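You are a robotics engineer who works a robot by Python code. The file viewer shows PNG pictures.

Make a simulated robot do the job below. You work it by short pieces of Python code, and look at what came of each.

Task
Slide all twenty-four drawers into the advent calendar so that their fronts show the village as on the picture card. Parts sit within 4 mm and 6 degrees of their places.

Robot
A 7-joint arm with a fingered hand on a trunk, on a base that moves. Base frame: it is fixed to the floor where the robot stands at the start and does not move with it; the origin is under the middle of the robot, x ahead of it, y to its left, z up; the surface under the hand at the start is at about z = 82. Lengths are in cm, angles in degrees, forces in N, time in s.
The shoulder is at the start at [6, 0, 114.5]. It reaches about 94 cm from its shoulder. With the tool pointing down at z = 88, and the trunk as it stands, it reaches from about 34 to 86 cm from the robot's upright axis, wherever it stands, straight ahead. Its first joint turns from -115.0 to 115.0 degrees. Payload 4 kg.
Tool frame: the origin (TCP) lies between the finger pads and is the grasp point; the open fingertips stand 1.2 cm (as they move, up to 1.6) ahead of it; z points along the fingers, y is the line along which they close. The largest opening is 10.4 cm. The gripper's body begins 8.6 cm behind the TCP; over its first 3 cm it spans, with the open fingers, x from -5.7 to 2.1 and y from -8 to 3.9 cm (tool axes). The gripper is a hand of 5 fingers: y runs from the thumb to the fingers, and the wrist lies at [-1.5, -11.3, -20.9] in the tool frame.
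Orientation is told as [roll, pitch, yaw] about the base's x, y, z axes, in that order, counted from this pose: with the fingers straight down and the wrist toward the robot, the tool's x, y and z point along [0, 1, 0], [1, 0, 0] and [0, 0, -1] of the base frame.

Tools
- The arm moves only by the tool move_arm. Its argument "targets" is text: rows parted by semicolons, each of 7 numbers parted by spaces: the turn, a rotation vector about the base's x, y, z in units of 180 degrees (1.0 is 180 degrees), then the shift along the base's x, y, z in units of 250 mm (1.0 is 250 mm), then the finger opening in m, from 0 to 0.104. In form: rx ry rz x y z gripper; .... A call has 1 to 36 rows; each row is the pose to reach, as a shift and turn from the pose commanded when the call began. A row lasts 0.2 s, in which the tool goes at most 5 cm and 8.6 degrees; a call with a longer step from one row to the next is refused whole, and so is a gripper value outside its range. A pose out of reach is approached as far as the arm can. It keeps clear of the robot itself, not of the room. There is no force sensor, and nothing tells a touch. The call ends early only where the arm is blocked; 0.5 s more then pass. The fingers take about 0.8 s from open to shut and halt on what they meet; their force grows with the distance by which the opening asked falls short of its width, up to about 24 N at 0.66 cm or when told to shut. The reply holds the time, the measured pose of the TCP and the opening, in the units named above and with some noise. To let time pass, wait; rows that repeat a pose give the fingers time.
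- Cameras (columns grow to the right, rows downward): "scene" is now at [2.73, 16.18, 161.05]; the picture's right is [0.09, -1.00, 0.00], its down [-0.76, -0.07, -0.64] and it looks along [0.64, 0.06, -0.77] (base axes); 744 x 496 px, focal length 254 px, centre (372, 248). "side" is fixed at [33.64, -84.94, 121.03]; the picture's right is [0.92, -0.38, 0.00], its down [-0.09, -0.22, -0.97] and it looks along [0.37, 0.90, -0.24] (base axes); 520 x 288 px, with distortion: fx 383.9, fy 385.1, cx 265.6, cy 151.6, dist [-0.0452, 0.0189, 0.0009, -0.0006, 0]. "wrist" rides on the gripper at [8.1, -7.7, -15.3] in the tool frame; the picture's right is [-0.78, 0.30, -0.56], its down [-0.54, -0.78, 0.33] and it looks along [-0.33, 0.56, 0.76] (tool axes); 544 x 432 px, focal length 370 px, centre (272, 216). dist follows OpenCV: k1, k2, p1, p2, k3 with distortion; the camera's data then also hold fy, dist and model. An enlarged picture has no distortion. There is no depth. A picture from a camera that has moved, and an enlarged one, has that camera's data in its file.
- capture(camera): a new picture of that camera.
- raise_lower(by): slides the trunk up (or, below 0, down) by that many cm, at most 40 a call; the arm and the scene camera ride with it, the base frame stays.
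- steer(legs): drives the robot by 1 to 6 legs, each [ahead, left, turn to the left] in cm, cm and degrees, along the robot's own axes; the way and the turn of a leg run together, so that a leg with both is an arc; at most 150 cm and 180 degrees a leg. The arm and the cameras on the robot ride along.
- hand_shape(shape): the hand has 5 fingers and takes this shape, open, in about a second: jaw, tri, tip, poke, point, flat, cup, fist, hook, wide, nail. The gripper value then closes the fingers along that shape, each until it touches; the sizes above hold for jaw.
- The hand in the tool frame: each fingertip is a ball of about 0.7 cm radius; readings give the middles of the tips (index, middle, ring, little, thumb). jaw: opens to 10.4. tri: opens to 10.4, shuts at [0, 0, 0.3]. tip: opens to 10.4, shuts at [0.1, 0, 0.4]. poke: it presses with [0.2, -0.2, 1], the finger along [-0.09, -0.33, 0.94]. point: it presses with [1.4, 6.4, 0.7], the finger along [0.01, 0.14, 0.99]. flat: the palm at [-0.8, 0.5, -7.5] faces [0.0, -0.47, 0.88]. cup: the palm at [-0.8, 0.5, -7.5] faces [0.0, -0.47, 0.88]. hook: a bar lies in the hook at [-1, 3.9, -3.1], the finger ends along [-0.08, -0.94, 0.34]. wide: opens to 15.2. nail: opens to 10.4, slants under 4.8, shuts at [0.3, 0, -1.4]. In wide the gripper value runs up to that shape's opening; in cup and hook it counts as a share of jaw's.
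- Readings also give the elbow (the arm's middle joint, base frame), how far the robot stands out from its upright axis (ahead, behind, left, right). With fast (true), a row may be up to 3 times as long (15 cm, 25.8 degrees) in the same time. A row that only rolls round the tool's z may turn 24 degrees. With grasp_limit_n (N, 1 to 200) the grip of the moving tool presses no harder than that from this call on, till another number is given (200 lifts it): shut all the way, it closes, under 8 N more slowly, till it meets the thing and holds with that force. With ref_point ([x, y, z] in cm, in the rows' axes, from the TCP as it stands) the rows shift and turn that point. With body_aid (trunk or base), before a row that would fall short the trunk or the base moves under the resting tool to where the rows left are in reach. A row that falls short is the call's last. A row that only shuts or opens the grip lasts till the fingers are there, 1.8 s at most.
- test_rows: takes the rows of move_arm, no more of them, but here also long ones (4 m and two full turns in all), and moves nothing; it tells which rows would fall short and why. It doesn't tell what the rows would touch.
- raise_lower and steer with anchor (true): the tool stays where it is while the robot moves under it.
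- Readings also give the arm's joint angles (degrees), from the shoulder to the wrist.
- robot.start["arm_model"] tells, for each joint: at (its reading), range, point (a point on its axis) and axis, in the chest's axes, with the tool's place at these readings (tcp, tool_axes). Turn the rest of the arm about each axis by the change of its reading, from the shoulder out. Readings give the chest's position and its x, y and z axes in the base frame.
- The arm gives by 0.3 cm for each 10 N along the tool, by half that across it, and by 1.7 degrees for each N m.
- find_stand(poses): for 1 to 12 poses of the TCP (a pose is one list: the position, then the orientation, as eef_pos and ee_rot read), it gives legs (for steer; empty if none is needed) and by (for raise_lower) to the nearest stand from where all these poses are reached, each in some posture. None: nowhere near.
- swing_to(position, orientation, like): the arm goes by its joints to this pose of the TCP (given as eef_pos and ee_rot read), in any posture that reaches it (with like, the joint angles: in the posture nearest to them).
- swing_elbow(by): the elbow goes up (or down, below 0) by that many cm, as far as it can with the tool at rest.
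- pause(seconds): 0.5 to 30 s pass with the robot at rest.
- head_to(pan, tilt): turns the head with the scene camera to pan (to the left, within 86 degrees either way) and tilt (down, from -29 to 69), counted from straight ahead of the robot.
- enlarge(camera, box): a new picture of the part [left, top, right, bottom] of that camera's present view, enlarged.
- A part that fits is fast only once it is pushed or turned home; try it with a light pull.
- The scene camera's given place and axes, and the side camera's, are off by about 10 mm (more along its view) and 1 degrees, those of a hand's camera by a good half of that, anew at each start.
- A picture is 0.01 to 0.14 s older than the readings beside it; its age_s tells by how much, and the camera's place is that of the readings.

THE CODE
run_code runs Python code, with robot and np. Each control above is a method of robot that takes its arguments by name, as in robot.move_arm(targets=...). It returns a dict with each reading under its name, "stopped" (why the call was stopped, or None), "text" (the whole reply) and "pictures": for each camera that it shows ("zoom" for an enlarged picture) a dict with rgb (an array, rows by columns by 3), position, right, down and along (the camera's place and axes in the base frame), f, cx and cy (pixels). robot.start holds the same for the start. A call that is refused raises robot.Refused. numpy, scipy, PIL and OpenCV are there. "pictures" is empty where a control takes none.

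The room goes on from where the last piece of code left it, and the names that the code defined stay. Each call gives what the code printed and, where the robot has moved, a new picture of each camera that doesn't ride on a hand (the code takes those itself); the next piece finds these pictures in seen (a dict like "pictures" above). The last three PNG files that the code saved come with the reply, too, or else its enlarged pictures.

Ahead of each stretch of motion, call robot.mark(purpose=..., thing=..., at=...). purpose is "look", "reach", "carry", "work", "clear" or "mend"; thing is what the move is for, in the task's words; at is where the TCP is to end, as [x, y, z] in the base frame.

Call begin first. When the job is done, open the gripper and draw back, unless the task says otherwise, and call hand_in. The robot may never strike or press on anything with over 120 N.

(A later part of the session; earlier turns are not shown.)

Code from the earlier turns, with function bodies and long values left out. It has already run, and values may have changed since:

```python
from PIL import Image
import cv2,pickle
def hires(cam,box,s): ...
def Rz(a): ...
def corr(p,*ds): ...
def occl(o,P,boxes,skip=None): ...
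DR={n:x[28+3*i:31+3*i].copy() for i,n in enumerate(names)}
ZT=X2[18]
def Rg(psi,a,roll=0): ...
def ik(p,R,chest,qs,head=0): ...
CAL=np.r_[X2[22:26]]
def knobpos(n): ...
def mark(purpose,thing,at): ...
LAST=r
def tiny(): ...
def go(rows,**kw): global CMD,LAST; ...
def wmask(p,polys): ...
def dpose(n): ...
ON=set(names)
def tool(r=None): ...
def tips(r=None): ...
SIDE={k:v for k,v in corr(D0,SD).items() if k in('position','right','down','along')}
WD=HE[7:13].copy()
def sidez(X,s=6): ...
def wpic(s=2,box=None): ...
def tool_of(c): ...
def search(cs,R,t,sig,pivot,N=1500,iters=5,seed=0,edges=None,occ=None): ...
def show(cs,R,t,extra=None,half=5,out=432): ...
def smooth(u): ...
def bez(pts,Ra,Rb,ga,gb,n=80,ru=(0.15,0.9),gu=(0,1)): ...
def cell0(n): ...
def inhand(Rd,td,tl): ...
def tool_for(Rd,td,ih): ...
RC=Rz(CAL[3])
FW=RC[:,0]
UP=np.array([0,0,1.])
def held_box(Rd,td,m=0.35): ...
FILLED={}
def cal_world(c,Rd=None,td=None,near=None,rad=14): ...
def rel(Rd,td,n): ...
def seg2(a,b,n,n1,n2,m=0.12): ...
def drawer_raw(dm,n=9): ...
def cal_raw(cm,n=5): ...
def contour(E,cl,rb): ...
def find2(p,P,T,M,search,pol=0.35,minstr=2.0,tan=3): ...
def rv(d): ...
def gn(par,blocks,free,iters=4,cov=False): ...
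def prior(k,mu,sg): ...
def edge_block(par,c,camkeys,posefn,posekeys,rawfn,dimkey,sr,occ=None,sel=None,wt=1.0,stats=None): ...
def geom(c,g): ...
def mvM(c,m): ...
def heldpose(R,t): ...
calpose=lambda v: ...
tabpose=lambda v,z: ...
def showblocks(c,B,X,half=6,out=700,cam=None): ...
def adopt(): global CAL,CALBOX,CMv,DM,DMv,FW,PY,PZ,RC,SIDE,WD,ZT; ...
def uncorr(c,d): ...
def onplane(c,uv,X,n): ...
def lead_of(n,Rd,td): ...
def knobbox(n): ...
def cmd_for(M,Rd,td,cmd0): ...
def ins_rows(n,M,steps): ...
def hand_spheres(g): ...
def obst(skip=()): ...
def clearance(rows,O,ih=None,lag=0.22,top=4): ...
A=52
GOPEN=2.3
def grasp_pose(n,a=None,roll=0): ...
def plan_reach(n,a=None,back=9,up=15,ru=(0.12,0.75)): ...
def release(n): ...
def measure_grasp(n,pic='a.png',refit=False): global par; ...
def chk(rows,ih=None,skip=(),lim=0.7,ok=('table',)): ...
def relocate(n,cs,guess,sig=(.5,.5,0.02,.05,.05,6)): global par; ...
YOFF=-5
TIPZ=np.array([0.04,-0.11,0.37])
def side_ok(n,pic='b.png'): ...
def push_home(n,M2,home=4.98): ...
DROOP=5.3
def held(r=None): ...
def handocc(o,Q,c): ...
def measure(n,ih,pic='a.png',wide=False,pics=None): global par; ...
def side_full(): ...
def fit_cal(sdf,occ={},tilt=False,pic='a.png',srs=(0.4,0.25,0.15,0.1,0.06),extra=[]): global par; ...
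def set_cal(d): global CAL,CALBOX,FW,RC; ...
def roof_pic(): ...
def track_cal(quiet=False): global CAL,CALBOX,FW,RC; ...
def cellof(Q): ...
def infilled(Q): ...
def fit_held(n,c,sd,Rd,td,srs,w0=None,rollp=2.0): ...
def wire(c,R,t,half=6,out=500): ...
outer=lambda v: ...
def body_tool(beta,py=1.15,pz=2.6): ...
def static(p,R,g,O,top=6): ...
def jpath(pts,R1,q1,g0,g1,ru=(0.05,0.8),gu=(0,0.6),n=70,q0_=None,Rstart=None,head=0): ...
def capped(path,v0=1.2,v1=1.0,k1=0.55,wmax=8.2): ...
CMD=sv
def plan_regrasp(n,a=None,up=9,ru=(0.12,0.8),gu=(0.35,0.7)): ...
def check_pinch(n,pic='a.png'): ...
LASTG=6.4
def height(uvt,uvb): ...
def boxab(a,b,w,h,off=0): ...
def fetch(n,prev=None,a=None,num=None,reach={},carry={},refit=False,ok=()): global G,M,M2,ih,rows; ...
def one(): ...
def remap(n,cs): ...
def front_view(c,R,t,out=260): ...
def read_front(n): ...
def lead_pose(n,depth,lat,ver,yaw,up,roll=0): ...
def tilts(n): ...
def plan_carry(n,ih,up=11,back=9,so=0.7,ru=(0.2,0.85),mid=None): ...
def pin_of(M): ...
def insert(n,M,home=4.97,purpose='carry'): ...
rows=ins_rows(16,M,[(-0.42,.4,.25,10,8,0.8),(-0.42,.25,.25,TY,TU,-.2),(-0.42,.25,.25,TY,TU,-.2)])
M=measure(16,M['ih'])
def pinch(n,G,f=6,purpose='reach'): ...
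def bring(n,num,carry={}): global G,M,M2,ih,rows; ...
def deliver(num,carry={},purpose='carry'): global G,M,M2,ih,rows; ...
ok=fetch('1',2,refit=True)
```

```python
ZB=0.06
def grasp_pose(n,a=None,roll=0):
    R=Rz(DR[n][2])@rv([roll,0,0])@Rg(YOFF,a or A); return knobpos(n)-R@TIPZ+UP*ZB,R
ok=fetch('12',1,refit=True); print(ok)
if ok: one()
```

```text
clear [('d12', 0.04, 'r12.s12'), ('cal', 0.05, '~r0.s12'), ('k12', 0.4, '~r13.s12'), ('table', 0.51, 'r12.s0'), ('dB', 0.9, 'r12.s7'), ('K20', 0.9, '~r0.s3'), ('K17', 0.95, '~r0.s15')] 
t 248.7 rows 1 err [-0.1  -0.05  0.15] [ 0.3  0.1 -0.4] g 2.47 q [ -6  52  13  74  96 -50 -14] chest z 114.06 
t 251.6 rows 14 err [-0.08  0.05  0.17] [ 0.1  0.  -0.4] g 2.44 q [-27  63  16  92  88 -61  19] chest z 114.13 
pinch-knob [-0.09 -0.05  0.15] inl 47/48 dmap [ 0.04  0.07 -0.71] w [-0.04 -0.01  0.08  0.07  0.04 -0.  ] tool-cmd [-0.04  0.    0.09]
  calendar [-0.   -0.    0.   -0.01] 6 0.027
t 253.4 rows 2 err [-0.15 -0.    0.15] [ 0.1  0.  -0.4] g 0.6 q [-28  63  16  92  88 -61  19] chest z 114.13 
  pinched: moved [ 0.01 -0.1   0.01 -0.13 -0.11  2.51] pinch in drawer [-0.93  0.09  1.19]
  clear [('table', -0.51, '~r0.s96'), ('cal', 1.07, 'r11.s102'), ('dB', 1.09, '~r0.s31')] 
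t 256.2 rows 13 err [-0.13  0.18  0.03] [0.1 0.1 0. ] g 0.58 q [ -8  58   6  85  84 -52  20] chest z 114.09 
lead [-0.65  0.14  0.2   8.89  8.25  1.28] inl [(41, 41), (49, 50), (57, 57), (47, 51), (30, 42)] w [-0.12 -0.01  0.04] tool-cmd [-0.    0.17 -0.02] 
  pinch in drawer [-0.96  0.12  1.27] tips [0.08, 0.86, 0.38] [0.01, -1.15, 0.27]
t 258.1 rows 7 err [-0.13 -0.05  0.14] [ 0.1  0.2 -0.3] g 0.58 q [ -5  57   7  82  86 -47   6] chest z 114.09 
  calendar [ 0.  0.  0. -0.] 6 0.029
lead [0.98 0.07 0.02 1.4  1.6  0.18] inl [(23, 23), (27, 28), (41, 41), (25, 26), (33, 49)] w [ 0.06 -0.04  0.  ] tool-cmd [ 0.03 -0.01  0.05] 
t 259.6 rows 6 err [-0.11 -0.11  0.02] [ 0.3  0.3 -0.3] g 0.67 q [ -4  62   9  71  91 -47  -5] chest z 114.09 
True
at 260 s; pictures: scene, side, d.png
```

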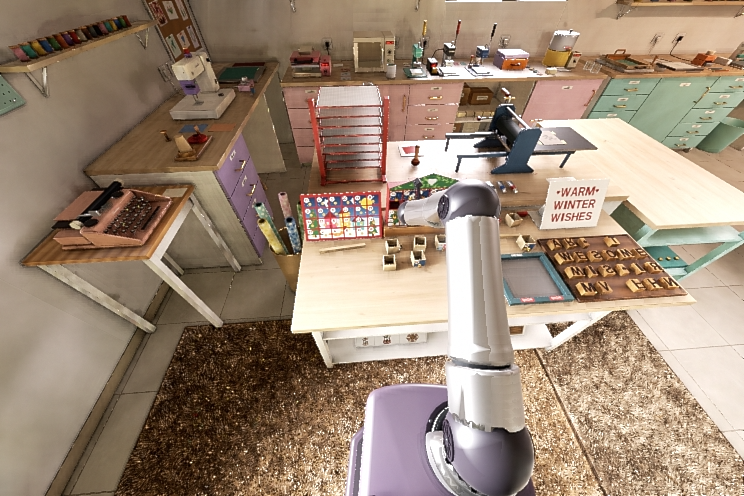

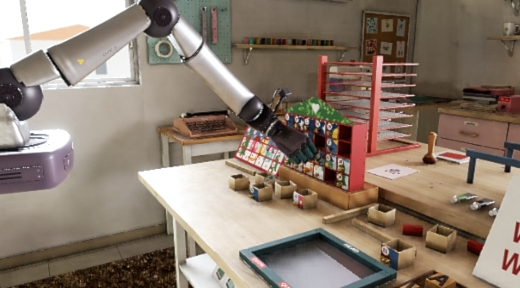

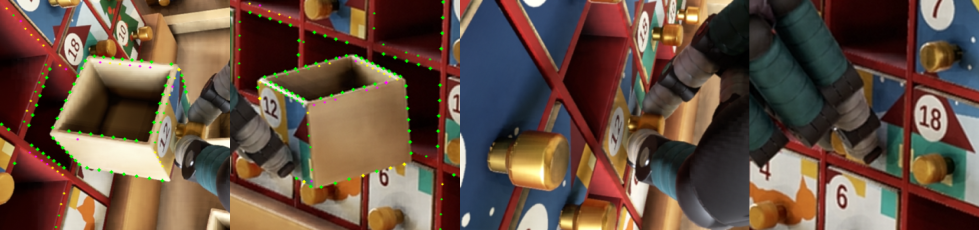

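```python
ZB=-0.01
ok=fetch('23',12,refit=True,reach=dict(back=9,up=12)); print(ok)
if ok: one()
```

```text
clear [('cal', 0.01, '~r0.s12'), ('d23', 0.04, 'r9.s12'), ('k23', 0.43, '~r10.s12'), ('table', 0.44, 'r9.s0'), ('K18', 1.19, '~r0.s2'), ('K8', 1.21, '~r0.s18'), ('K7', 1.43, '~r0.s6')] 
t 261.0 rows 1 err [-0.12 -0.15  0.06] [ 0.3  0.2 -0.3] g 2.51 q [ -4  62   9  71  91 -47  -5] chest z 114.09 
t 263.6 rows 11 err [-0.2  -0.06  0.01] [-0.1  0.4 -0.1] g 2.37 q [-11  59   8 104  75 -51  28] chest z 114.09 
pinch-knob [-0.13 -0.08 -0.09] inl 52/52 dmap [-0.01  0.    0.06] w [ 0.06  0.03  0.03 -0.    0.07 -0.03] tool-cmd [-0.11 -0.1  -0.08]
  calendar [-0.   -0.    0.   -0.01] 6 0.028
t 265.2 rows 1 err [-0.2  -0.07  0.01] [-0.   0.4 -0.1] g 0.46 q [-11  59   8 104  75 -51  28] chest z 114.09 
  pinched: moved [ 0.08 -0.02  0.01 -0.97 -0.18  2.99] pinch in drawer [-1.   -0.02  1.08]
  clear [('table', -0.28, '~r0.s102'), ('cal', 1.07, 'r10.s102')] 
t 268.0 rows 12 err [-0.05 -0.    0.06] [0.1 0.2 0.1] g 0.37 q [  2  53   5  85  84 -43  12] chest z 114.09 
lead [-0.56  0.64  0.2  11.43  7.88  0.74] inl [(29, 29), (51, 52), (28, 30), (47, 50), (13, 16)] w [0.03 0.03 0.15] tool-cmd [ 0.04 -0.09 -0.06] 
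  pinch in drawer [-0.92  0.1   1.04] tips [0.05, 0.7, 0.53] [0.18, -1.33, 0.35]
t 270.1 rows 8 err [-0.13 -0.05  0.11] [-0.1  0.3 -0.1] g 0.36 q [  6  52   6  82  86 -36  -3] chest z 114.09 
  calendar [-0.   -0.01  0.   -0.01] 6 0.027
lead [0.91 0.01 0.01 2.5  1.39 0.07] inl [(16, 16), (32, 33), (13, 13), (19, 22), (18, 24)] w [-0.05 -0.03  0.  ] tool-cmd [-0.04 -0.09  0.05] 
t 271.6 rows 6 err [-0.15 -0.03  0.02] [ 0.2  0.1 -0.4] g 0.38 q [  7  57   9  71  93 -36 -15] chest z 114.09 
True
at 272 s; pictures: scene, side, d.png
```

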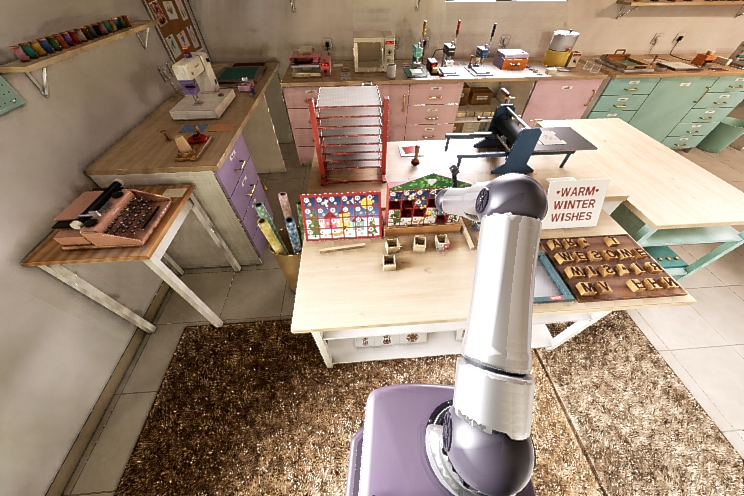

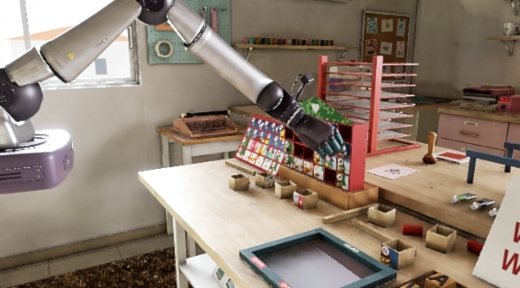

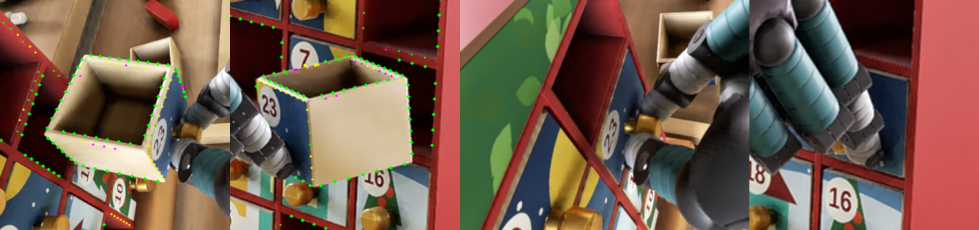

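```python
ZB=0.02
ok=fetch('15',23,refit=True,reach=dict(back=7,up=8),carry=dict(up=10,back=5)); print(ok)
if ok: one()
```

```text
clear [('d15', 0.04, 'r8.s12'), ('cal', 0.09, '~r0.s12'), ('k15', 0.43, '~r9.s12'), ('table', 0.47, 'r8.s0'), ('K7', 1.13, '~r0.s15'), ('K19', 1.47, '~r0.s18')] 
t 273.0 rows 1 err [-0.16 -0.09  0.16] [ 0.2  0.  -0.3] g 3.01 q [  7  57   9  71  93 -36 -15] chest z 114.11 
t 275.5 rows 10 err [-0.04  0.08 -0.11] [ 0.3  0.2 -0.5] g 2.46 q [ -2  63   4  88  78 -41  14] chest z 114.11 
pinch-knob [-0.06 -0.03  0.03] inl 51/51 dmap [ 0.09  0.06 -1.52] w [-0.08 -0.07  0.01  0.09 -0.01 -0.04] tool-cmd [0.04 0.04 0.01]
  calendar [ 0. -0.  0. -0.] 6 0.028
t 277.1 rows 1 err [-0.06  0.06 -0.16] [ 0.3  0.2 -0.5] g 0.82 q [ -1  63   4  88  78 -41  14] chest z 114.11 
  pinched: moved [ 0.01 -0.17 -0.01  0.05 -0.04  1.32] pinch in drawer [-0.87  0.16  1.16]
  clear [('table', -0.38, '~r0.s96'), ('cal', 1.07, 'r8.s102')] 
t 279.5 rows 10 err [-0.03  0.    0.12] [ 0.1  0.3 -0.1] g 0.87 q [-16  59  10  83  89 -60  19] chest z 114.1 
lead [-0.69  0.19  0.18  7.61  7.96  1.12] inl [(52, 52), (48, 50), (48, 48), (42, 50), (39, 53)] w [ 0.03 -0.12  0.02] tool-cmd [ 0.01 -0.03 -0.04] 
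  pinch in drawer [-0.9   0.05  1.2 ] tips [0.12, 1.02, 0.47] [-0.03, -1.06, 0.24]
t 281.4 rows 7 err [-0.01  0.05 -0.04] [ 0.3  0.2 -0. ] g 0.87 q [-13  59  12  80  91 -56   7] chest z 114.1 
  calendar [ 0.   -0.    0.   -0.01] 6 0.028
lead [1.09 0.02 0.09 2.81 1.99 0.63] inl [(39, 39), (28, 28), (41, 41), (23, 26), (44, 60)] w [-0.05  0.11  0.02] tool-cmd [ 0.06 -0.02  0.03] 
t 282.9 rows 6 err [-0.11 -0.03  0.15] [ 0.3  0.1 -0.2] g 0.87 q [-12  62  12  71  92 -55  -3] chest z 114.1 
True
at 283 s; pictures: scene, side, d.png
```

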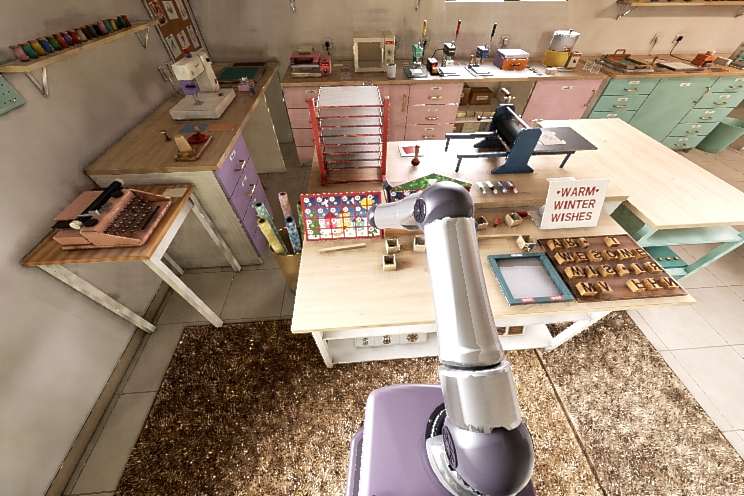

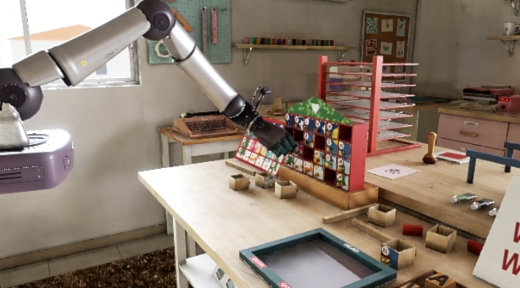

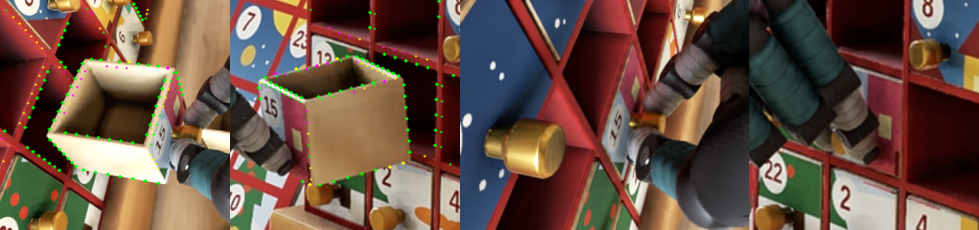

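```python
sdn=hires('side',[215,160,315,210],6); sdn.update(SIDE)
for n in('C','B','14'): remap(n,[sdn,corr(wpic(2,[150,150,422,432]),WD)] if False else [sdn])
BT=np.array([0.03,-0.05,0.35])
def body_pose(d,beta,py=0.5,pz=2.85,dx=0):
    Rb,pb=body_tool(beta,py,pz); R=Rz(d[2])@Rb; return np.r_[d[:2],ZT]+Rz(d[2])@(pb+[dx,0,0])-R@BT,R
ch=np.array(LAST['chest position'])
for n in('C','B'):
    for beta in(55,70):
        p,R=body_pose(DR[n],beta); print(n,beta,ik(p,R,ch,np.array([0,60,0,80,60,40,-50.]))[0].round(0),static(p,R,5.9,obst(),5))
p,R=body_pose(np.array([66,6,45.]),60); print(ik(p,R,ch,np.array([0,60,0,100,100,-50,40.]))[0].round(0)); tiny()
```

```text
C [ 0.   -0.   -0.04] 48 56 1
B [-0.   -0.14 -0.23] 44 59 1
14 [ 0.01 -0.04 -0.03] 47 57 1
C 55 [ 12.  64.   0.  76.  88.  33. -73.] [('kC', 0.29, 0), ('dC', 0.47, 12), ('plinth', 0.95, 5), ('K6', 1.22, 7), ('K12', 1.91, 10)]
C 70 [  7.  60.   0.  79.  79.  18. -70.] [('kC', 0.29, 0), ('dC', 0.47, 12), ('plinth', 0.87, 5), ('K4', 1.42, 6), ('K6', 1.73, 7)]
B 55 [  1.  56.  -0.  97. 108.  35. -96.] [('kB', 0.29, 0), ('dB', 0.47, 12), ('d14', 0.51, 3), ('table', 2.09, 0), ('dC', 3.61, 57)]
B 70 [  -6.   51.   -2.  100.  116.   21. -106.] [('kB', 0.29, 0), ('dB', 0.47, 12), ('d14', 0.57, 3), ('table', 2.09, 0), ('dC', 4.76, 55)]
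[-16.  63.   2.  75. 137. -74.   8.]
at 283 s; pictures: t.png
```

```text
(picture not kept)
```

```python
def reach_body(n,beta,pts,qs,g=5.9,ok=(),prev=None,ru=(0.1,0.8),py=0.5,pz=2.85,head=0):
    global rows,BP
    p,R=body_pose(DR[n],beta,py,pz); q1,e=ik(p,R,np.array(LAST['chest position']),np.array(qs,float),head); print(q1.round(0),round(e,2))
    path=jpath(pts(CMD[0],p,R[:,2]),R,q1,GOPEN,g,ru=ru,gu=(0.15,0.6),head=head); rows=capped(path); print(len(rows))
    BP=(beta,py,pz)
    return chk(rows,ok=('cal','d'+n,'k'+n)+ok)
if reach_body('C',58,lambda p0,p,z:[p0,p0-FW*9,p-FW*5+UP*12-z*3,p-z*6+UP*2,p],[10,62,0,77,86,30,-72]):
    release(15); mark('reach','drawer standing backward before the calendar',rows[-1][0]); go(rows)
    print((tips()[[0,4]]-dpose('C')[1])@dpose('C')[0]); c=wpic(2,[0,60,400,432])
    Image.fromarray(np.hstack([wire(corr(c,WD),*dpose('C'),7,380),wire(sidez(CMD[0],5),*dpose('C'),6,380)])).save('a.png')
```

```text
[ 11.  63.   0.  77.  87.  30. -73.] 0.0
17
  clear [('cal', 0.08, '~r0.s12'), ('kC', 0.29, 'r15.s0'), ('dC', 0.45, '~r15.s0'), ('K13', 0.92, '~r0.s15'), ('plinth', 0.94, 'r15.s5'), ('K6', 1.23, 'r15.s7'), ('K8', 1.33, '~r0.s6')] 
t 284.3 rows 1 err [-0.11 -0.06  0.15] [ 0.1  0.  -0.1] g 2.44 q [-12  62  12  71  92 -55  -3] chest z 114.1 
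t 288.0 rows 17 err [ 0.19 -0.11  0.09] [-0.4  0.3 -0.4] g 6.07 q [ 17  64   9  77  80  24 -73] chest z 113.88 
[[-1.523  0.625  2.851]
 [ 5.916  0.633  3.028]]
at 288 s; pictures: scene, side, a.png
```

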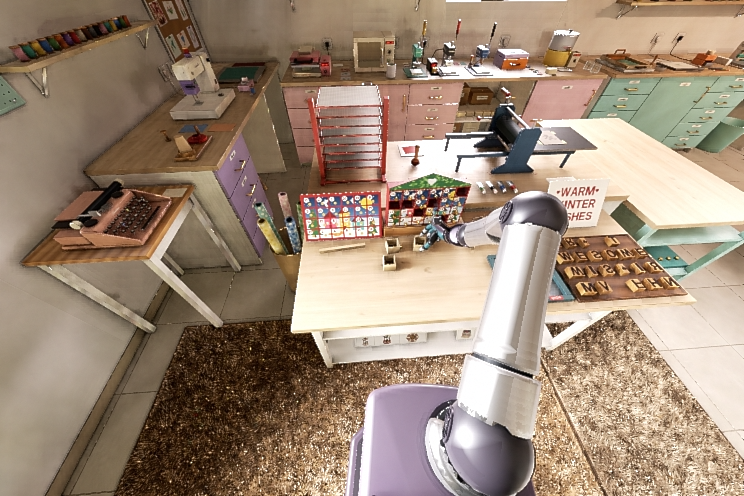

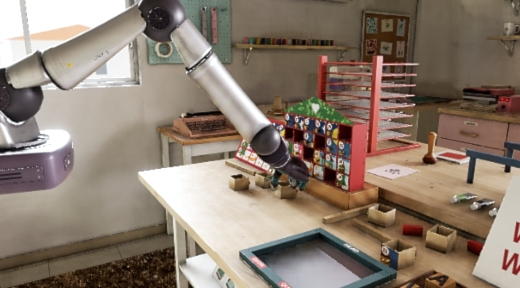

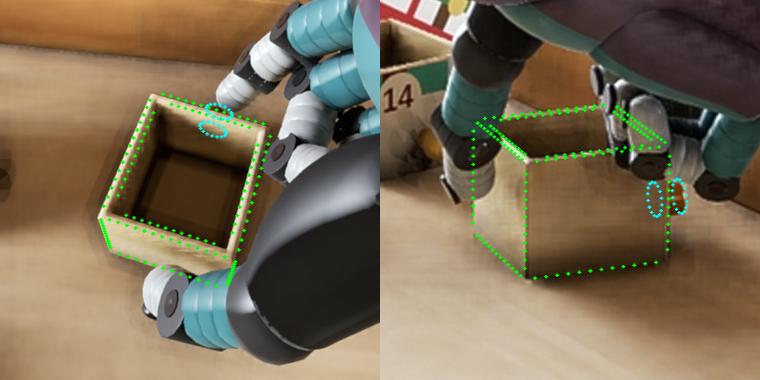

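```python
BODYMASK=[[(500,430),(600,370),(750,287),(1088,465),(1088,864),(420,864),(420,680),(560,640),(590,560)]]
def turn_down(n,dest,pts,qs,ru=(0.12,0.88),ok=(),head=0,label='drawer standing backward'):
    global rows,LASTG
    mark('reach',label,CMD[0]); r=go([(*CMD,0)],grasp_limit_n=6); f=np.array(r['fingertips'])
    if not 5.4<f[0,1]-f[4,1]<6.5: print('NOT HELD',f); return False
    ihb=inhand(*dpose(n),body_pose(DR[n],*BP)); ON.discard(n)
    p,R=body_pose(np.array(dest,float),*BP); p=p-UP*0.03; q1,e=ik(p,R,np.array(LAST['chest position']),np.array(qs,float),head)
    rows=capped(jpath(pts(CMD[0],p),R,q1,0,0,ru=ru,head=head),v1=0.6,k1=0.6); print(q1.round(0),len(rows))
    if not chk(rows,ihb,ok=('table',)+ok): return False
    mark('carry',label,p); r=go(rows,grasp_limit_n=10)
    if r['stopped']: return False
    return set_free(n,dest,label)
def set_free(n,dest,label):
    global LASTG
    mark('clear',label,CMD[0]); go([(*CMD,6.2)]); LASTG=6.2
    ON.add(n); DR[n]=np.array(dest,float); c=wpic(2,[0,60,400,432]); c['mask']=wmask(c,BODYMASK); sd=sidez(knobpos(n)+dpose(n)[0]@[2,0,1],6)
    im=relocate(n,[corr(c,WD),sd],DR[n],sig=(.25,.25,.02,.05,.05,3))
    Image.fromarray(cv2.resize(im,None,fx=.8,fy=.8,interpolation=cv2.INTER_AREA)).save('a.png'); return True
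print(turn_down('C',[66.5,3.5,45],lambda p0,p:[p0,p0+UP*4-FW*1,p0+UP*4-FW*8,p+UP*4,p],[-10,63,2,85,120,-65,15]))
```

```text
t 289.6 rows 1 err [-0.09 -0.18  0.05] [-0.4  0.3 -0.5] g 4.25 q [ 17  64  10  77  81  24 -73] chest z 113.88 
[-15.  63.   1.  77. 135. -72.   9.] 24
  clear [('table', -0.03, 'r22.s84')] 
t 294.6 rows 24 err [-0.08 -0.01  0.12] [ 0.1 -0.  -0.5] g 4.23 q [-14  64   3  76 133 -72  10] chest z 114.04 
t 296.2 rows 1 err [-0.   -0.03  0.03] [ 0.1 -0.  -0.4] g 6.25 q [-14  64   3  76 133 -72  10] chest z 114.03 
C [66.641  3.479 46.275] [array([ 0.  , -0.01, -0.07,  0.01, -0.01, -0.01]), array([-0., -0., -0., -0.,  0., -0.])]
True
at 296 s; pictures: scene, side, a.png
```

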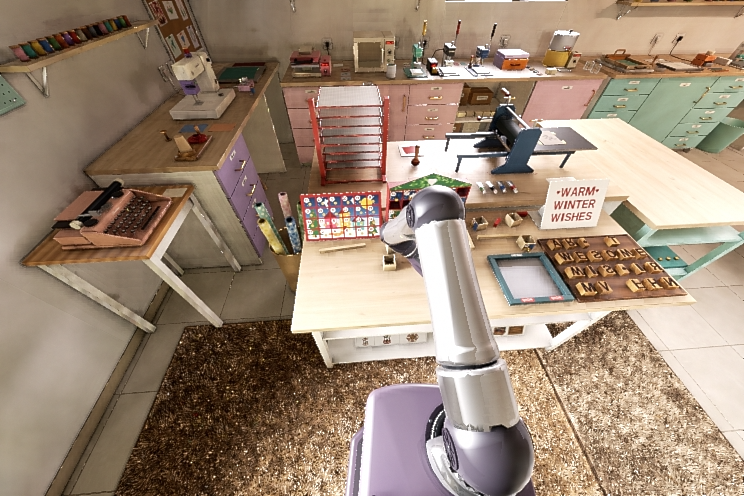

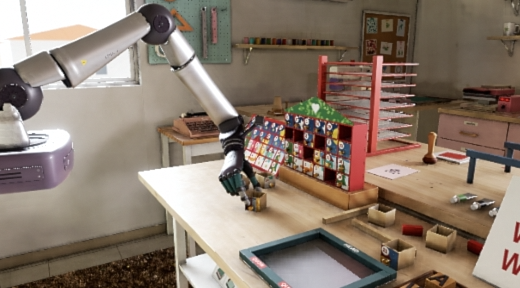

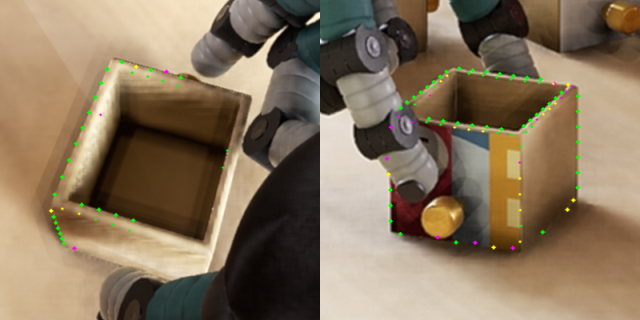

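```python
ZB=-0.02
rows=plan_regrasp('C',up=7)
if chk(rows,ok=('table','dC','kC')):
    mark('reach','drawer 5',rows[-1][0]); go(rows); G=measure_grasp('C',pic=None,refit=True); read_front('C')
```

```text
clear [('dC', 0.04, 'r14.s12'), ('kC', 0.31, '~r0.s0'), ('table', 0.43, 'r14.s0')] 
t 300.0 rows 16 err [-0.14  0.06  0.09] [-0.2  0.4 -0.2] g 1.99 q [ 12  55   2 117  -1 -43  51] chest z 113.97 
pinch-knob [-0.28  0.05 -0.  ] inl 48/49 dmap [ 0.11  0.13 -0.78] w [-0.1   0.13  0.04 -0.04  0.05 -0.02] tool-cmd [-0.13 -0.02  0.02]
at 300 s; pictures: scene, side, a.png
```

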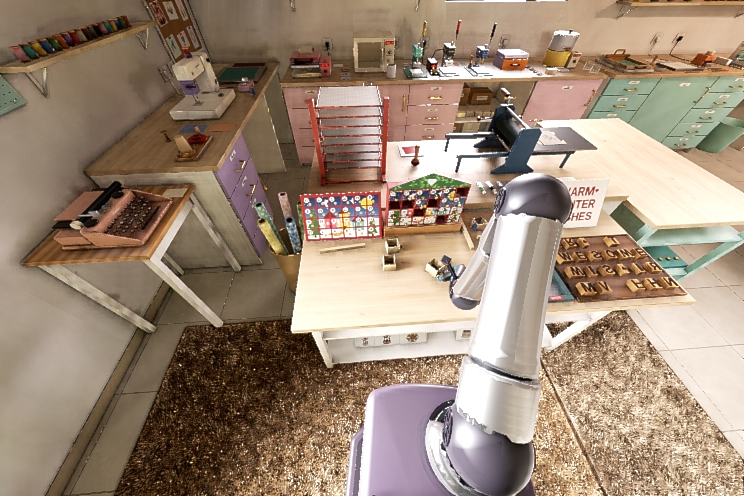

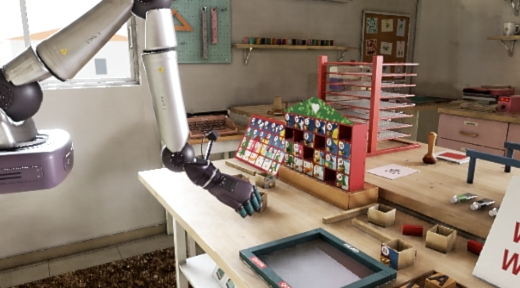

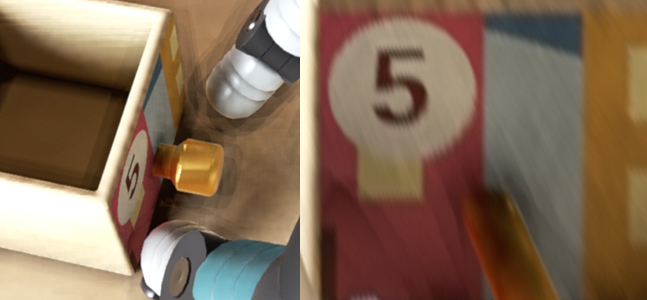

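```python
ok=bring('C',5); print(ok)
if ok: one()
```

```text
calendar [ 0. -0.  0. -0.] 6 0.028
t 301.6 rows 2 err [-0.07 -0.19  0.14] [-0.2  0.4 -0.2] g 0.4 q [ 12  56   2 117   0 -43  51] chest z 113.98 
  pinched: moved [-0.05 -0.17 -0.02 -0.09 -0.09  2.1 ] pinch in drawer [-0.9   0.05  1.18]
  clear [('table', -0.4, '~r0.s96'), ('K8', 1.04, 'r12.s93'), ('cal', 1.07, 'r12.s102')] 
t 304.9 rows 14 err [0.03 0.05 0.12] [ 0.2  0.2 -0.3] g 0.42 q [-19  58  -2  84  94 -50  19] chest z 113.96 
lead [-0.64  0.27  0.15  8.45  7.2  -0.22] inl [(28, 28), (51, 51), (35, 35), (42, 51), (34, 60)] w [-0.08  0.04  0.01] tool-cmd [ 0.06 -0.01  0.09] 
  pinch in drawer [-0.87  0.06  1.26] tips [0.1, 0.79, 0.37] [0.05, -1.16, 0.34]
t 306.7 rows 7 err [-0.12  0.08 -0.09] [0.  0.3 0.1] g 0.42 q [-15  57   0  82  94 -45   8] chest z 113.96 
  calendar [ 0. -0.  0. -0.] 6 0.028
lead [ 0.96  0.05 -0.12  3.36  2.66 -1.26] inl [(27, 27), (25, 31), (27, 27), (24, 26), (31, 54)] w [0.04 0.   0.01] tool-cmd [-0.04  0.03 -0.04] POOR FIT
NOT IN AS PLANNED
False
at 307 s; pictures: scene, side, a.png, c.png
```

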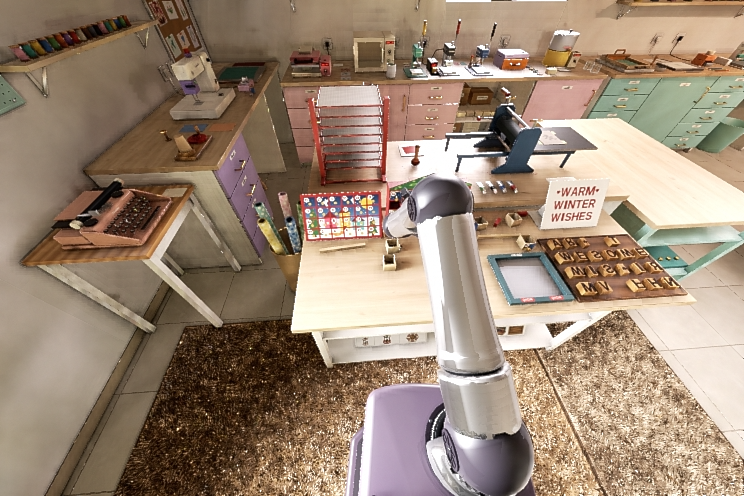

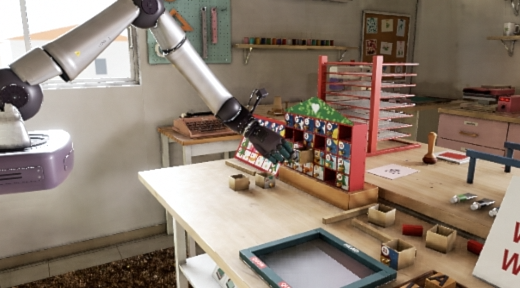

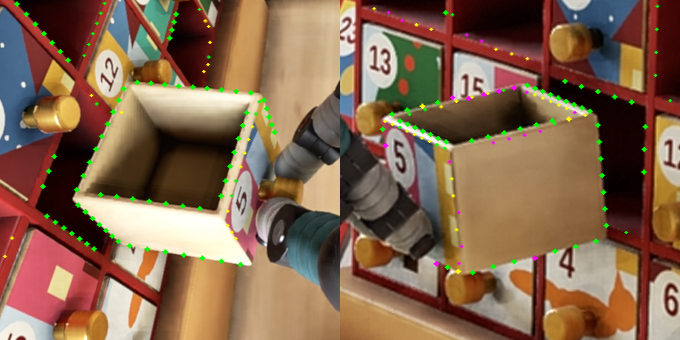

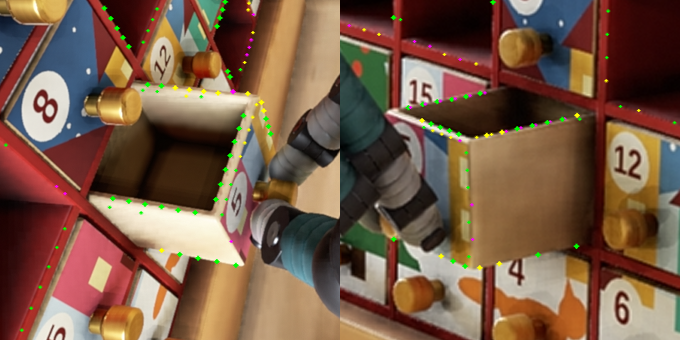

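```python
def fit_held(n,c,sd,Rd,td,srs,w0=None,rollp=2.0):
    P={'WD':WD,'w':np.zeros(6) if w0 is None else w0.copy(),'s':np.zeros(6),'cal':CAL,'dm':DMv,'cm':CMv,'h':np.zeros(6)}; hp=heldpose(Rd,td); X=cell0(n)+UP*2; o=corr(c,WD)['position']
    kb={k:knobbox(k) for k in FILLED}
    out=lambda Q:~occl(o,Q,{'c':(RC,CAL[:3],np.array([-.15,-15,-13]),np.array([5,15,12])),**kb})
    for sr in srs:
        ob={**held_box(*hp(P['h'])),**kb}
        B=[edge_block(P,c,['WD','w'],calpose,['cal'],lambda v:cal_raw(v,9),'cm',min(sr,.15),(ob,),sel=lambda Q:(np.linalg.norm(Q-X,axis=1)<16)&~infilled(Q)),
           edge_block(P,c,['WD','w'],hp,['h'],drawer_raw,'dm',sr,sel=out),
           edge_block(P,sd,['s'],calpose,['cal'],cal_raw,'cm',min(sr,.1),(ob,),sel=lambda Q:~handocc(sd['position'],Q,c)&~infilled(Q)),
           edge_block(P,sd,['s'],hp,['h'],drawer_raw,'dm',sr,(kb,),sel=lambda Q:((Q-CAL[:3])@FW<-0.15)&~handocc(sd['position'],Q,c)),
           edge_block(P,c,['WD','w'],calpose,['cal'],cal_raw,'cm',min(sr,.1),(ob,),sel=lambda Q:(np.linalg.norm(Q-X,axis=1)<14)&infilled(Q),wt=0.25)]
        tl=tool()
        def rd(w): return (tool_of(uncorr(corr(c,WD,w),WD))[0]-tl[0])/0.09
        gn(P,[b for b in B if b]+[prior('w',0,[.09]*3+[.1]*3),(('w',),rd,False),prior('s',0,[.003]*3+[.004]*3),prior('h',0,[.25]*3+[rollp,4,4])],['w','s','h'],2)
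    cnt=[]
    for b in B:
        if b is None: cnt.append((0,0)); continue
        uv,w,ww,k=b[1].info; e=abs(b[1](*[P[q] for q in b[0]])/ww/k)[w>.28]; cnt.append((int((e<.035).sum()),len(e)))
    return P,B[:4],hp(P['h']),cnt
M2=measure(5,M['ih'],pic='a.png'); L=lead_of(5,M2['Rd'],M2['td'])
if M2['good'] and abs(L[2]-.05)<.13: print(push_home(5,M2)); one()
```

```text
lead [ 1.01  0.06 -0.    3.46  3.44 -0.12] inl [(32, 32), (30, 30), (27, 27), (21, 28), (32, 55)] w [0.03 0.03 0.01] tool-cmd [-0.03  0.03 -0.04] 
t 308.1 rows 6 err [-0.23  0.1   0.03] [-0.1  0.3 -0.1] g 0.38 q [-11  60   3  72 100 -44  -8] chest z 113.96 
True
at 308 s; pictures: scene, side, d.png
```

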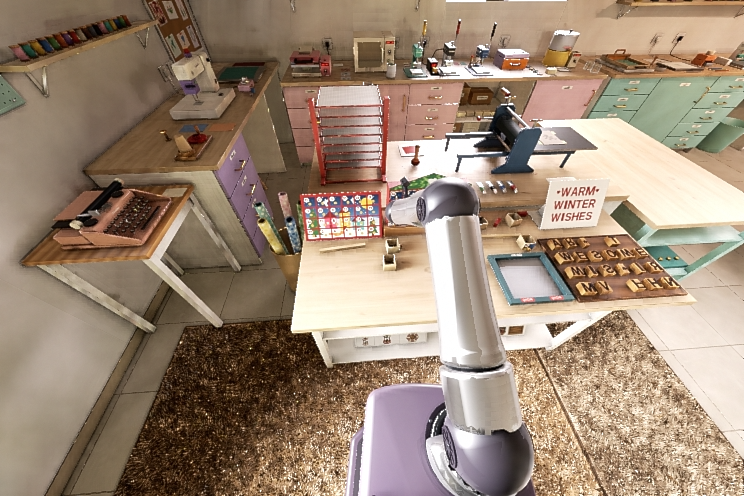

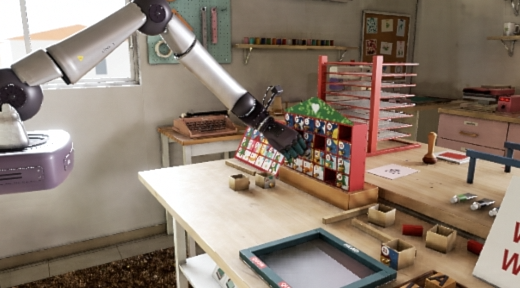

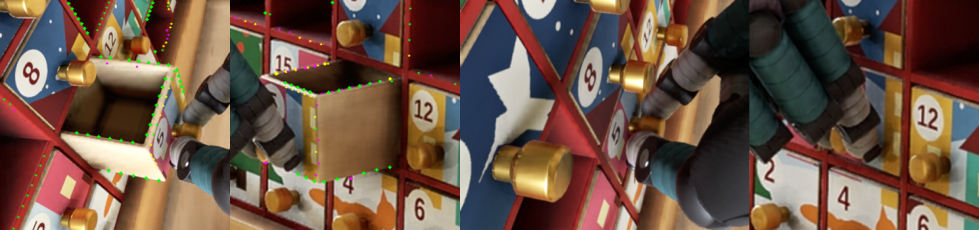

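```python
ZB=0.0
p,R=grasp_pose('14'); ch=np.array(LAST['chest position']); q1,e=ik(p,R,ch,np.array([8,74,1,65,80,47,-70.])); print(q1.round(0),e); D=Rz(DR['14'][2]); p0=CMD[0]
rows=capped(jpath([p0,p0-FW*9,p+D@[-4,2,10],p+D@[-2.4,0,5],p],R,q1,GOPEN,GOPEN,ru=(0.08,0.8))); print(len(rows))
if chk(rows,ok=('table','cal','d14','k14')):
    release(5); mark('reach','drawer 14',p); r=go(rows); G=measure_grasp('14',pic=None,refit=True); read_front('14')
    if np.linalg.norm(G['e'])<0.45:
        track_cal(); ih=pinch(14,G); print(held()); pin,Rd,td,TL=check_pinch('14',pic=None)
```

```text
[  6.  68.   0.  73.  85.  39. -73.] 0.0003111557664345031
18
  clear [('cal', -0.01, '~r0.s12'), ('d14', 0.04, 'r16.s12'), ('table', 0.45, 'r16.s0'), ('k14', 0.49, 'r16.s12'), ('plinth', 0.87, 'r16.s7'), ('K2', 0.91, 'r16.s10'), ('K12', 0.96, '~r0.s2')] 
t 309.5 rows 1 err [-0.16 -0.06  0.1 ] [ 0.   0.4 -0.1] g 2.66 q [-11  60   3  72 100 -44  -8] chest z 113.96 
t 313.8 rows 18 err [-0.06 -0.12  0.18] [-0.6  0.4 -0.4] g 2.08 q [  42   98   77   72  114  -28 -164] chest z 114.03 
pinch-knob [-0.16  0.02  0.2 ] inl 51/51 dmap [-0.05  0.04 -0.18] w [-0.04 -0.01  0.04 -0.08  0.05  0.01] tool-cmd [-0.03 -0.11  0.2 ]
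  calendar [-0.   -0.    0.   -0.01] 6 0.027
t 315.4 rows 2 err [ 0.07 -0.04  0.16] [-0.6  0.4 -0.4] g 0.43 q [  42   99   76   72  114  -28 -163] chest z 114.03 
True
  pinched: moved [ 0.06 -0.19  0.12 -0.55  0.92  2.04] pinch in drawer [-0.92  0.12  1.02]
at 315 s; pictures: scene, side, a.png
```

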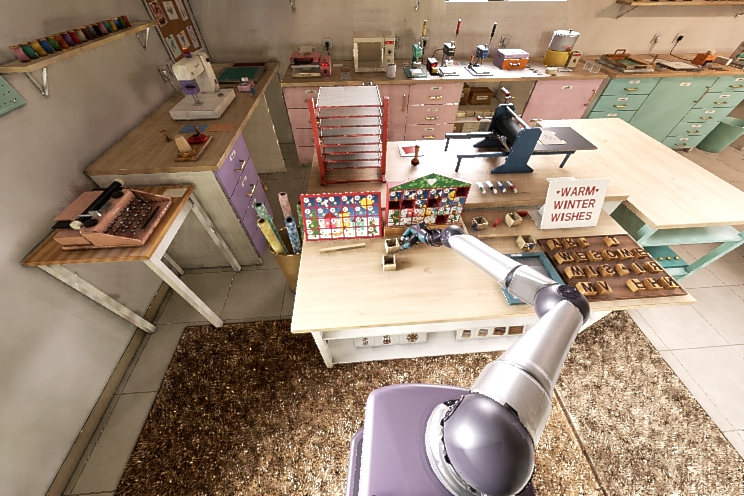

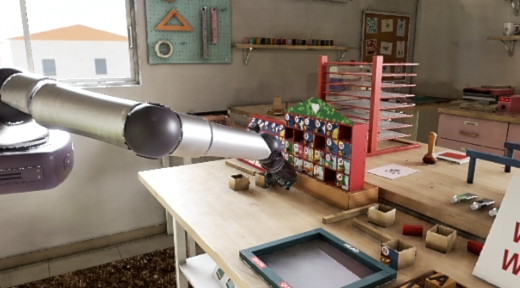

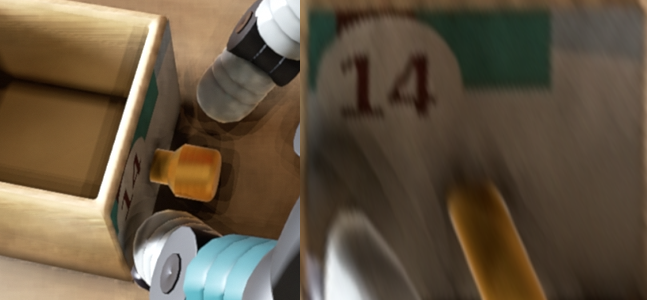

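```python
Rd=Rd@rv([1,DROOP-0.5,-0.5]); kn=TL[0]+TL[1]@TIPZ; ih=inhand(Rd,kn-Rd@pin,TL); ON.discard('14')
ok=deliver(14,carry=dict(up=7.5,back=6,ru=(0.2,0.88))); print(ok)
if ok: one()
```

```text
clear [('table', -0.51, '~r0.s96'), ('plinth', 0.65, 'r18.s102'), ('K18', 0.96, '~r19.s93'), ('K2', 0.97, '~r0.s10'), ('K5', 1.01, 'r1.s35'), ('cal', 1.07, 'r18.s102'), ('K4', 1.07, '~r0.s35')] 
t 320.7 rows 20 err [-0.01  0.02 -0.01] [0.4 0.4 0.1] g 0.41 q [-38  78 -51  83 148 -13  -5] chest z 113.96 
lead [-0.65  0.34 -0.32  9.5   3.52  2.47] inl [(13, 13), (51, 51), (10, 10), (43, 51), (19, 30)] w [-0.07  0.05  0.1 ] tool-cmd [ 0.03 -0.05 -0.06] 
  pinch in drawer [-0.91  0.02  1.29] tips [0.15, 0.98, 0.4] [0.03, -1.15, 0.3]
t 322.8 rows 8 err [-0.11  0.04  0.03] [-0.   0.3 -0. ] g 0.41 q [-37  79 -52  81 134  -8   3] chest z 114.21 
  calendar [ 0. -0.  0. -0.] 6 0.028
lead [1.04 0.02 0.   2.7  2.19 0.11] inl [(0, 0), (28, 28), (0, 0), (23, 29), (37, 46)] w [-0.02  0.06  0.02] tool-cmd [ 0.02 -0.02 -0.01] 
t 324.6 rows 6 err [-0.09  0.03  0.13] [ 0.1 -0.   0. ] g 0.55 q [-28  76 -43  72 130 -14  -5] chest z 114.21 
True
at 325 s; pictures: scene, side, d.png
```

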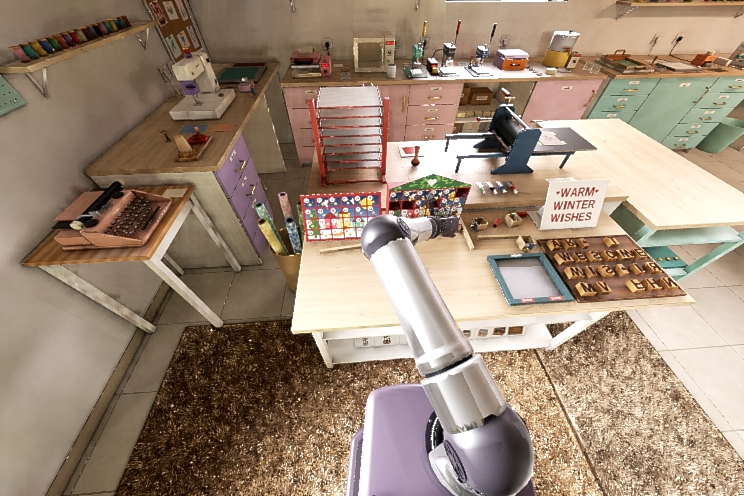

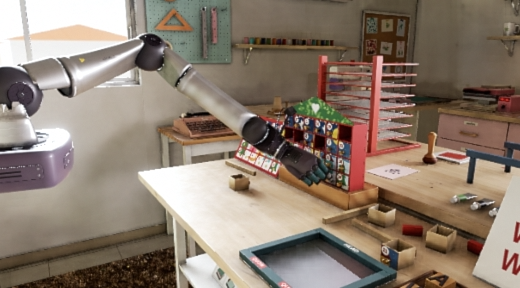

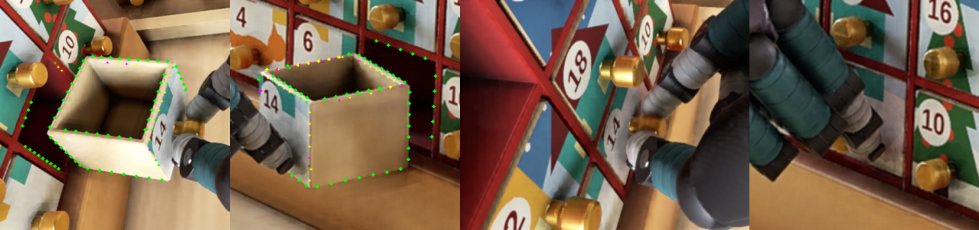

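```python
sdn=sidez(knobpos('B')+[-3,0,1]); remap('B',[sdn])
if reach_body('B',60,lambda p0,p,z:[p0,p0-FW*9+UP*2,p+UP*10-z*4,p-z*5+UP*2,p],[1,56,0,97,108,33,-97],ok=('plinth',)):
    release(14); mark('reach','drawer standing backward',rows[-1][0]); r=go(rows); e=(tips()[[0,4]]-dpose('B')[1])@dpose('B')[0]; print(e)
    if not r['stopped'] and abs(e.mean(0)-[2.42,.5,2.85]).max()<0.45:
        print(turn_down('B',[66,11,42],lambda p0,p:[p0,p0+UP*3.5,p+UP*3.5,p],[-20,63,2,80,125,-70,12],ru=(0.08,0.92)))
```

```text
B [ 0.01  0.01 -0.16] 45 58 1
[  -0.   54.   -0.   99.  110.   30. -100.] 0.0
19
  clear [('cal', 0.07, '~r0.s12'), ('kB', 0.29, 'r17.s0'), ('dB', 0.42, '~r18.s12'), ('K6', 1.04, '~r0.s15'), ('plinth', 1.05, '~r0.s12'), ('K10', 1.19, '~r0.s2'), ('K12', 1.46, '~r0.s17')] 
t 326.2 rows 1 err [-0.09 -0.01  0.14] [ 0.1 -0.   0. ] g 2.49 q [-28  76 -44  72 130 -14  -5] chest z 114.21 
t 330.3 rows 19 err [-0.26  0.02 -0.03] [-0.3  0.1 -0.3] g 5.84 q [-23  60 -29  99 119  47 -89] chest z 114.13 
[[-0.975  0.469  2.778]
 [ 6.384  0.398  2.766]]
t 331.7 rows 1 err [-0.26  0.02 -0.02] [-0.3  0.1 -0.3] g 4.23 q [-23  60 -29  99 119  47 -89] chest z 114.13 
[-22.  66.   1.  69. 143. -80.   9.] 30
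  clear [('table', -0.03, 'r28.s84')] 
t 337.9 rows 30 err [-0.09  0.04  0.12] [-0.1 -0.2 -0.2] g 4.25 q [-21  67   1  68 143 -79  10] chest z 114.16 
t 339.3 rows 1 err [-0.01  0.03 -0.01] [ 0.1 -0.2 -0.2] g 6.24 q [-21  67   1  68 143 -79  10] chest z 114.16 
B [66.05  10.908 42.517] [array([ 0.03, -0.02,  0.05,  0.01,  0.01, -0.02]), array([ 0., -0., -0.,  0.,  0.,  0.])]
True
at 339 s; pictures: scene, side, a.png
```

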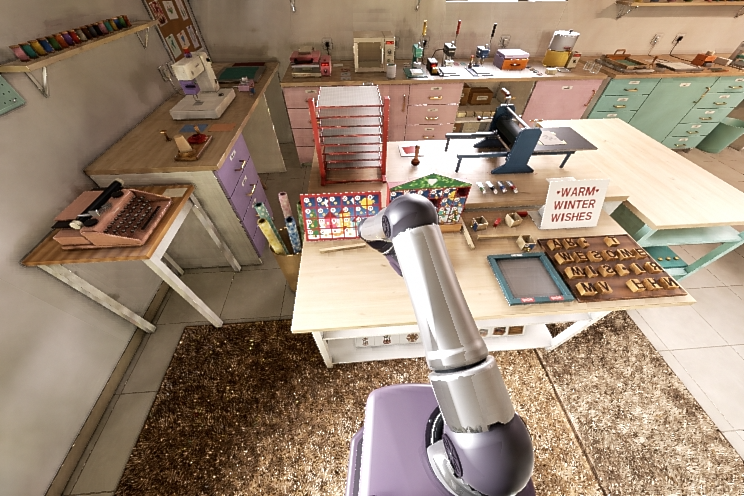

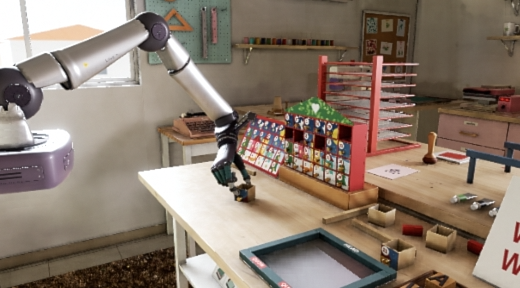

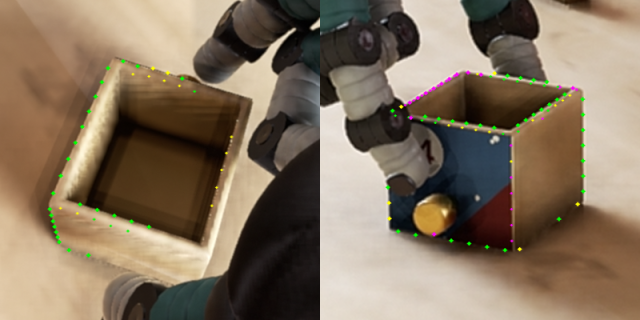

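```python
sdn=sidez(knobpos('B')+[2,1,1]); remap('B',[sdn])
rows=plan_regrasp('B',up=7)
if chk(rows,ok=('table','dB','kB')):
    mark('reach','drawer 24',rows[-1][0]); go(rows); G=measure_grasp('B',pic=None,refit=True); read_front('B')
```

```text
B [0.04 0.01 0.31] 37 54 1
  clear [('dB', 0.04, 'r14.s12'), ('kB', 0.31, '~r0.s0'), ('table', 0.45, 'r14.s0')] 
t 342.8 rows 16 err [-0.19  0.09 -0.03] [-0.2  0.2 -0.3] g 2.22 q [ -8  56  -4 119  18 -45  54] chest z 114.12 
pinch-knob [-0.09  0.02 -0.08] inl 45/49 dmap [-0.05  0.09 -1.07] w [ 0.    0.08 -0.04 -0.04  0.12  0.04] tool-cmd [-0.14  0.06 -0.08]
at 343 s; pictures: scene, side, a.png
```

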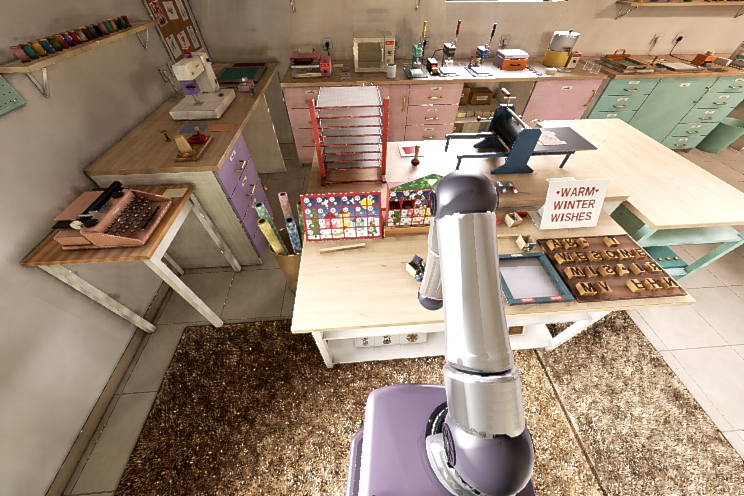

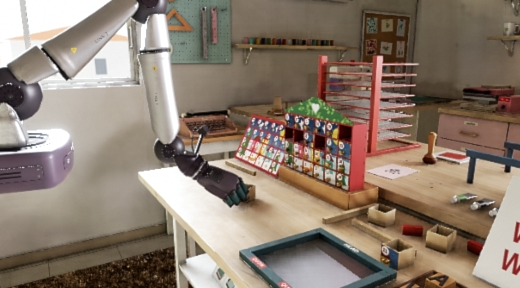

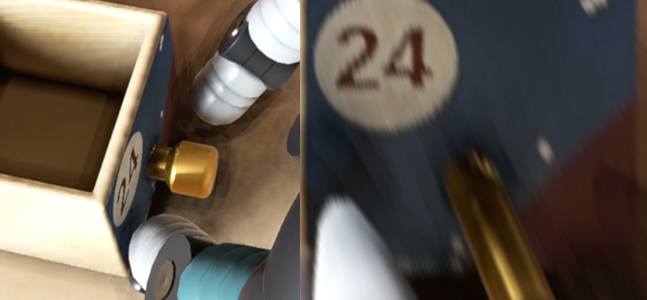

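```python
ok=bring('B',24); print(ok)
if ok: one()
```

```text
calendar [ 0.   -0.    0.   -0.01] 6 0.028
t 344.5 rows 1 err [-0.2   0.08 -0.02] [-0.2  0.2 -0.3] g 0.82 q [ -8  56  -4 119  18 -45  54] chest z 114.12 
  pinched: moved [ 0.03  0.04  0.03 -1.27 -0.15 -0.01] pinch in drawer [-0.93 -0.08  1.08]
  clear [('table', -0.28, '~r0.s102'), ('K17', 1.04, 'r11.s93'), ('cal', 1.07, 'r11.s102')] 
t 347.3 rows 13 err [-0.08 -0.17  0.05] [ 0.4  0.3 -0.2] g 0.51 q [-28  52  -9  86 103 -47  13] chest z 114.12 
lead [-0.8   0.18 -0.09  5.94  6.38 -2.78] inl [(31, 31), (52, 52), (23, 23), (42, 49), (56, 70)] w [ 0.01  0.07 -0.02] tool-cmd [-0.05 -0.08  0.01] 
  pinch in drawer [-0.96  0.08  1.15] tips [0.08, 0.72, 0.4] [0.01, -1.22, 0.27]
t 349.3 rows 8 err [ 0.   -0.14 -0.04] [ 0.4  0.3 -0.1] g 0.51 q [-24  52  -7  82 108 -43   2] chest z 114.1 
  calendar [ 0. -0.  0. -0.] 6 0.028
lead [1.3  0.08 0.08 3.04 3.28 0.69] inl [(6, 6), (28, 29), (14, 14), (26, 28), (44, 62)] w [ 0.03  0.02 -0.15] tool-cmd [ 0.06 -0.02  0.21] 
t 350.9 rows 6 err [-0.1   0.08 -0.07] [ 0.1  0.5 -0.2] g 0.51 q [-19  56  -3  72 112 -45 -12] chest z 114.1 
True
at 351 s; pictures: scene, side, d.png
```

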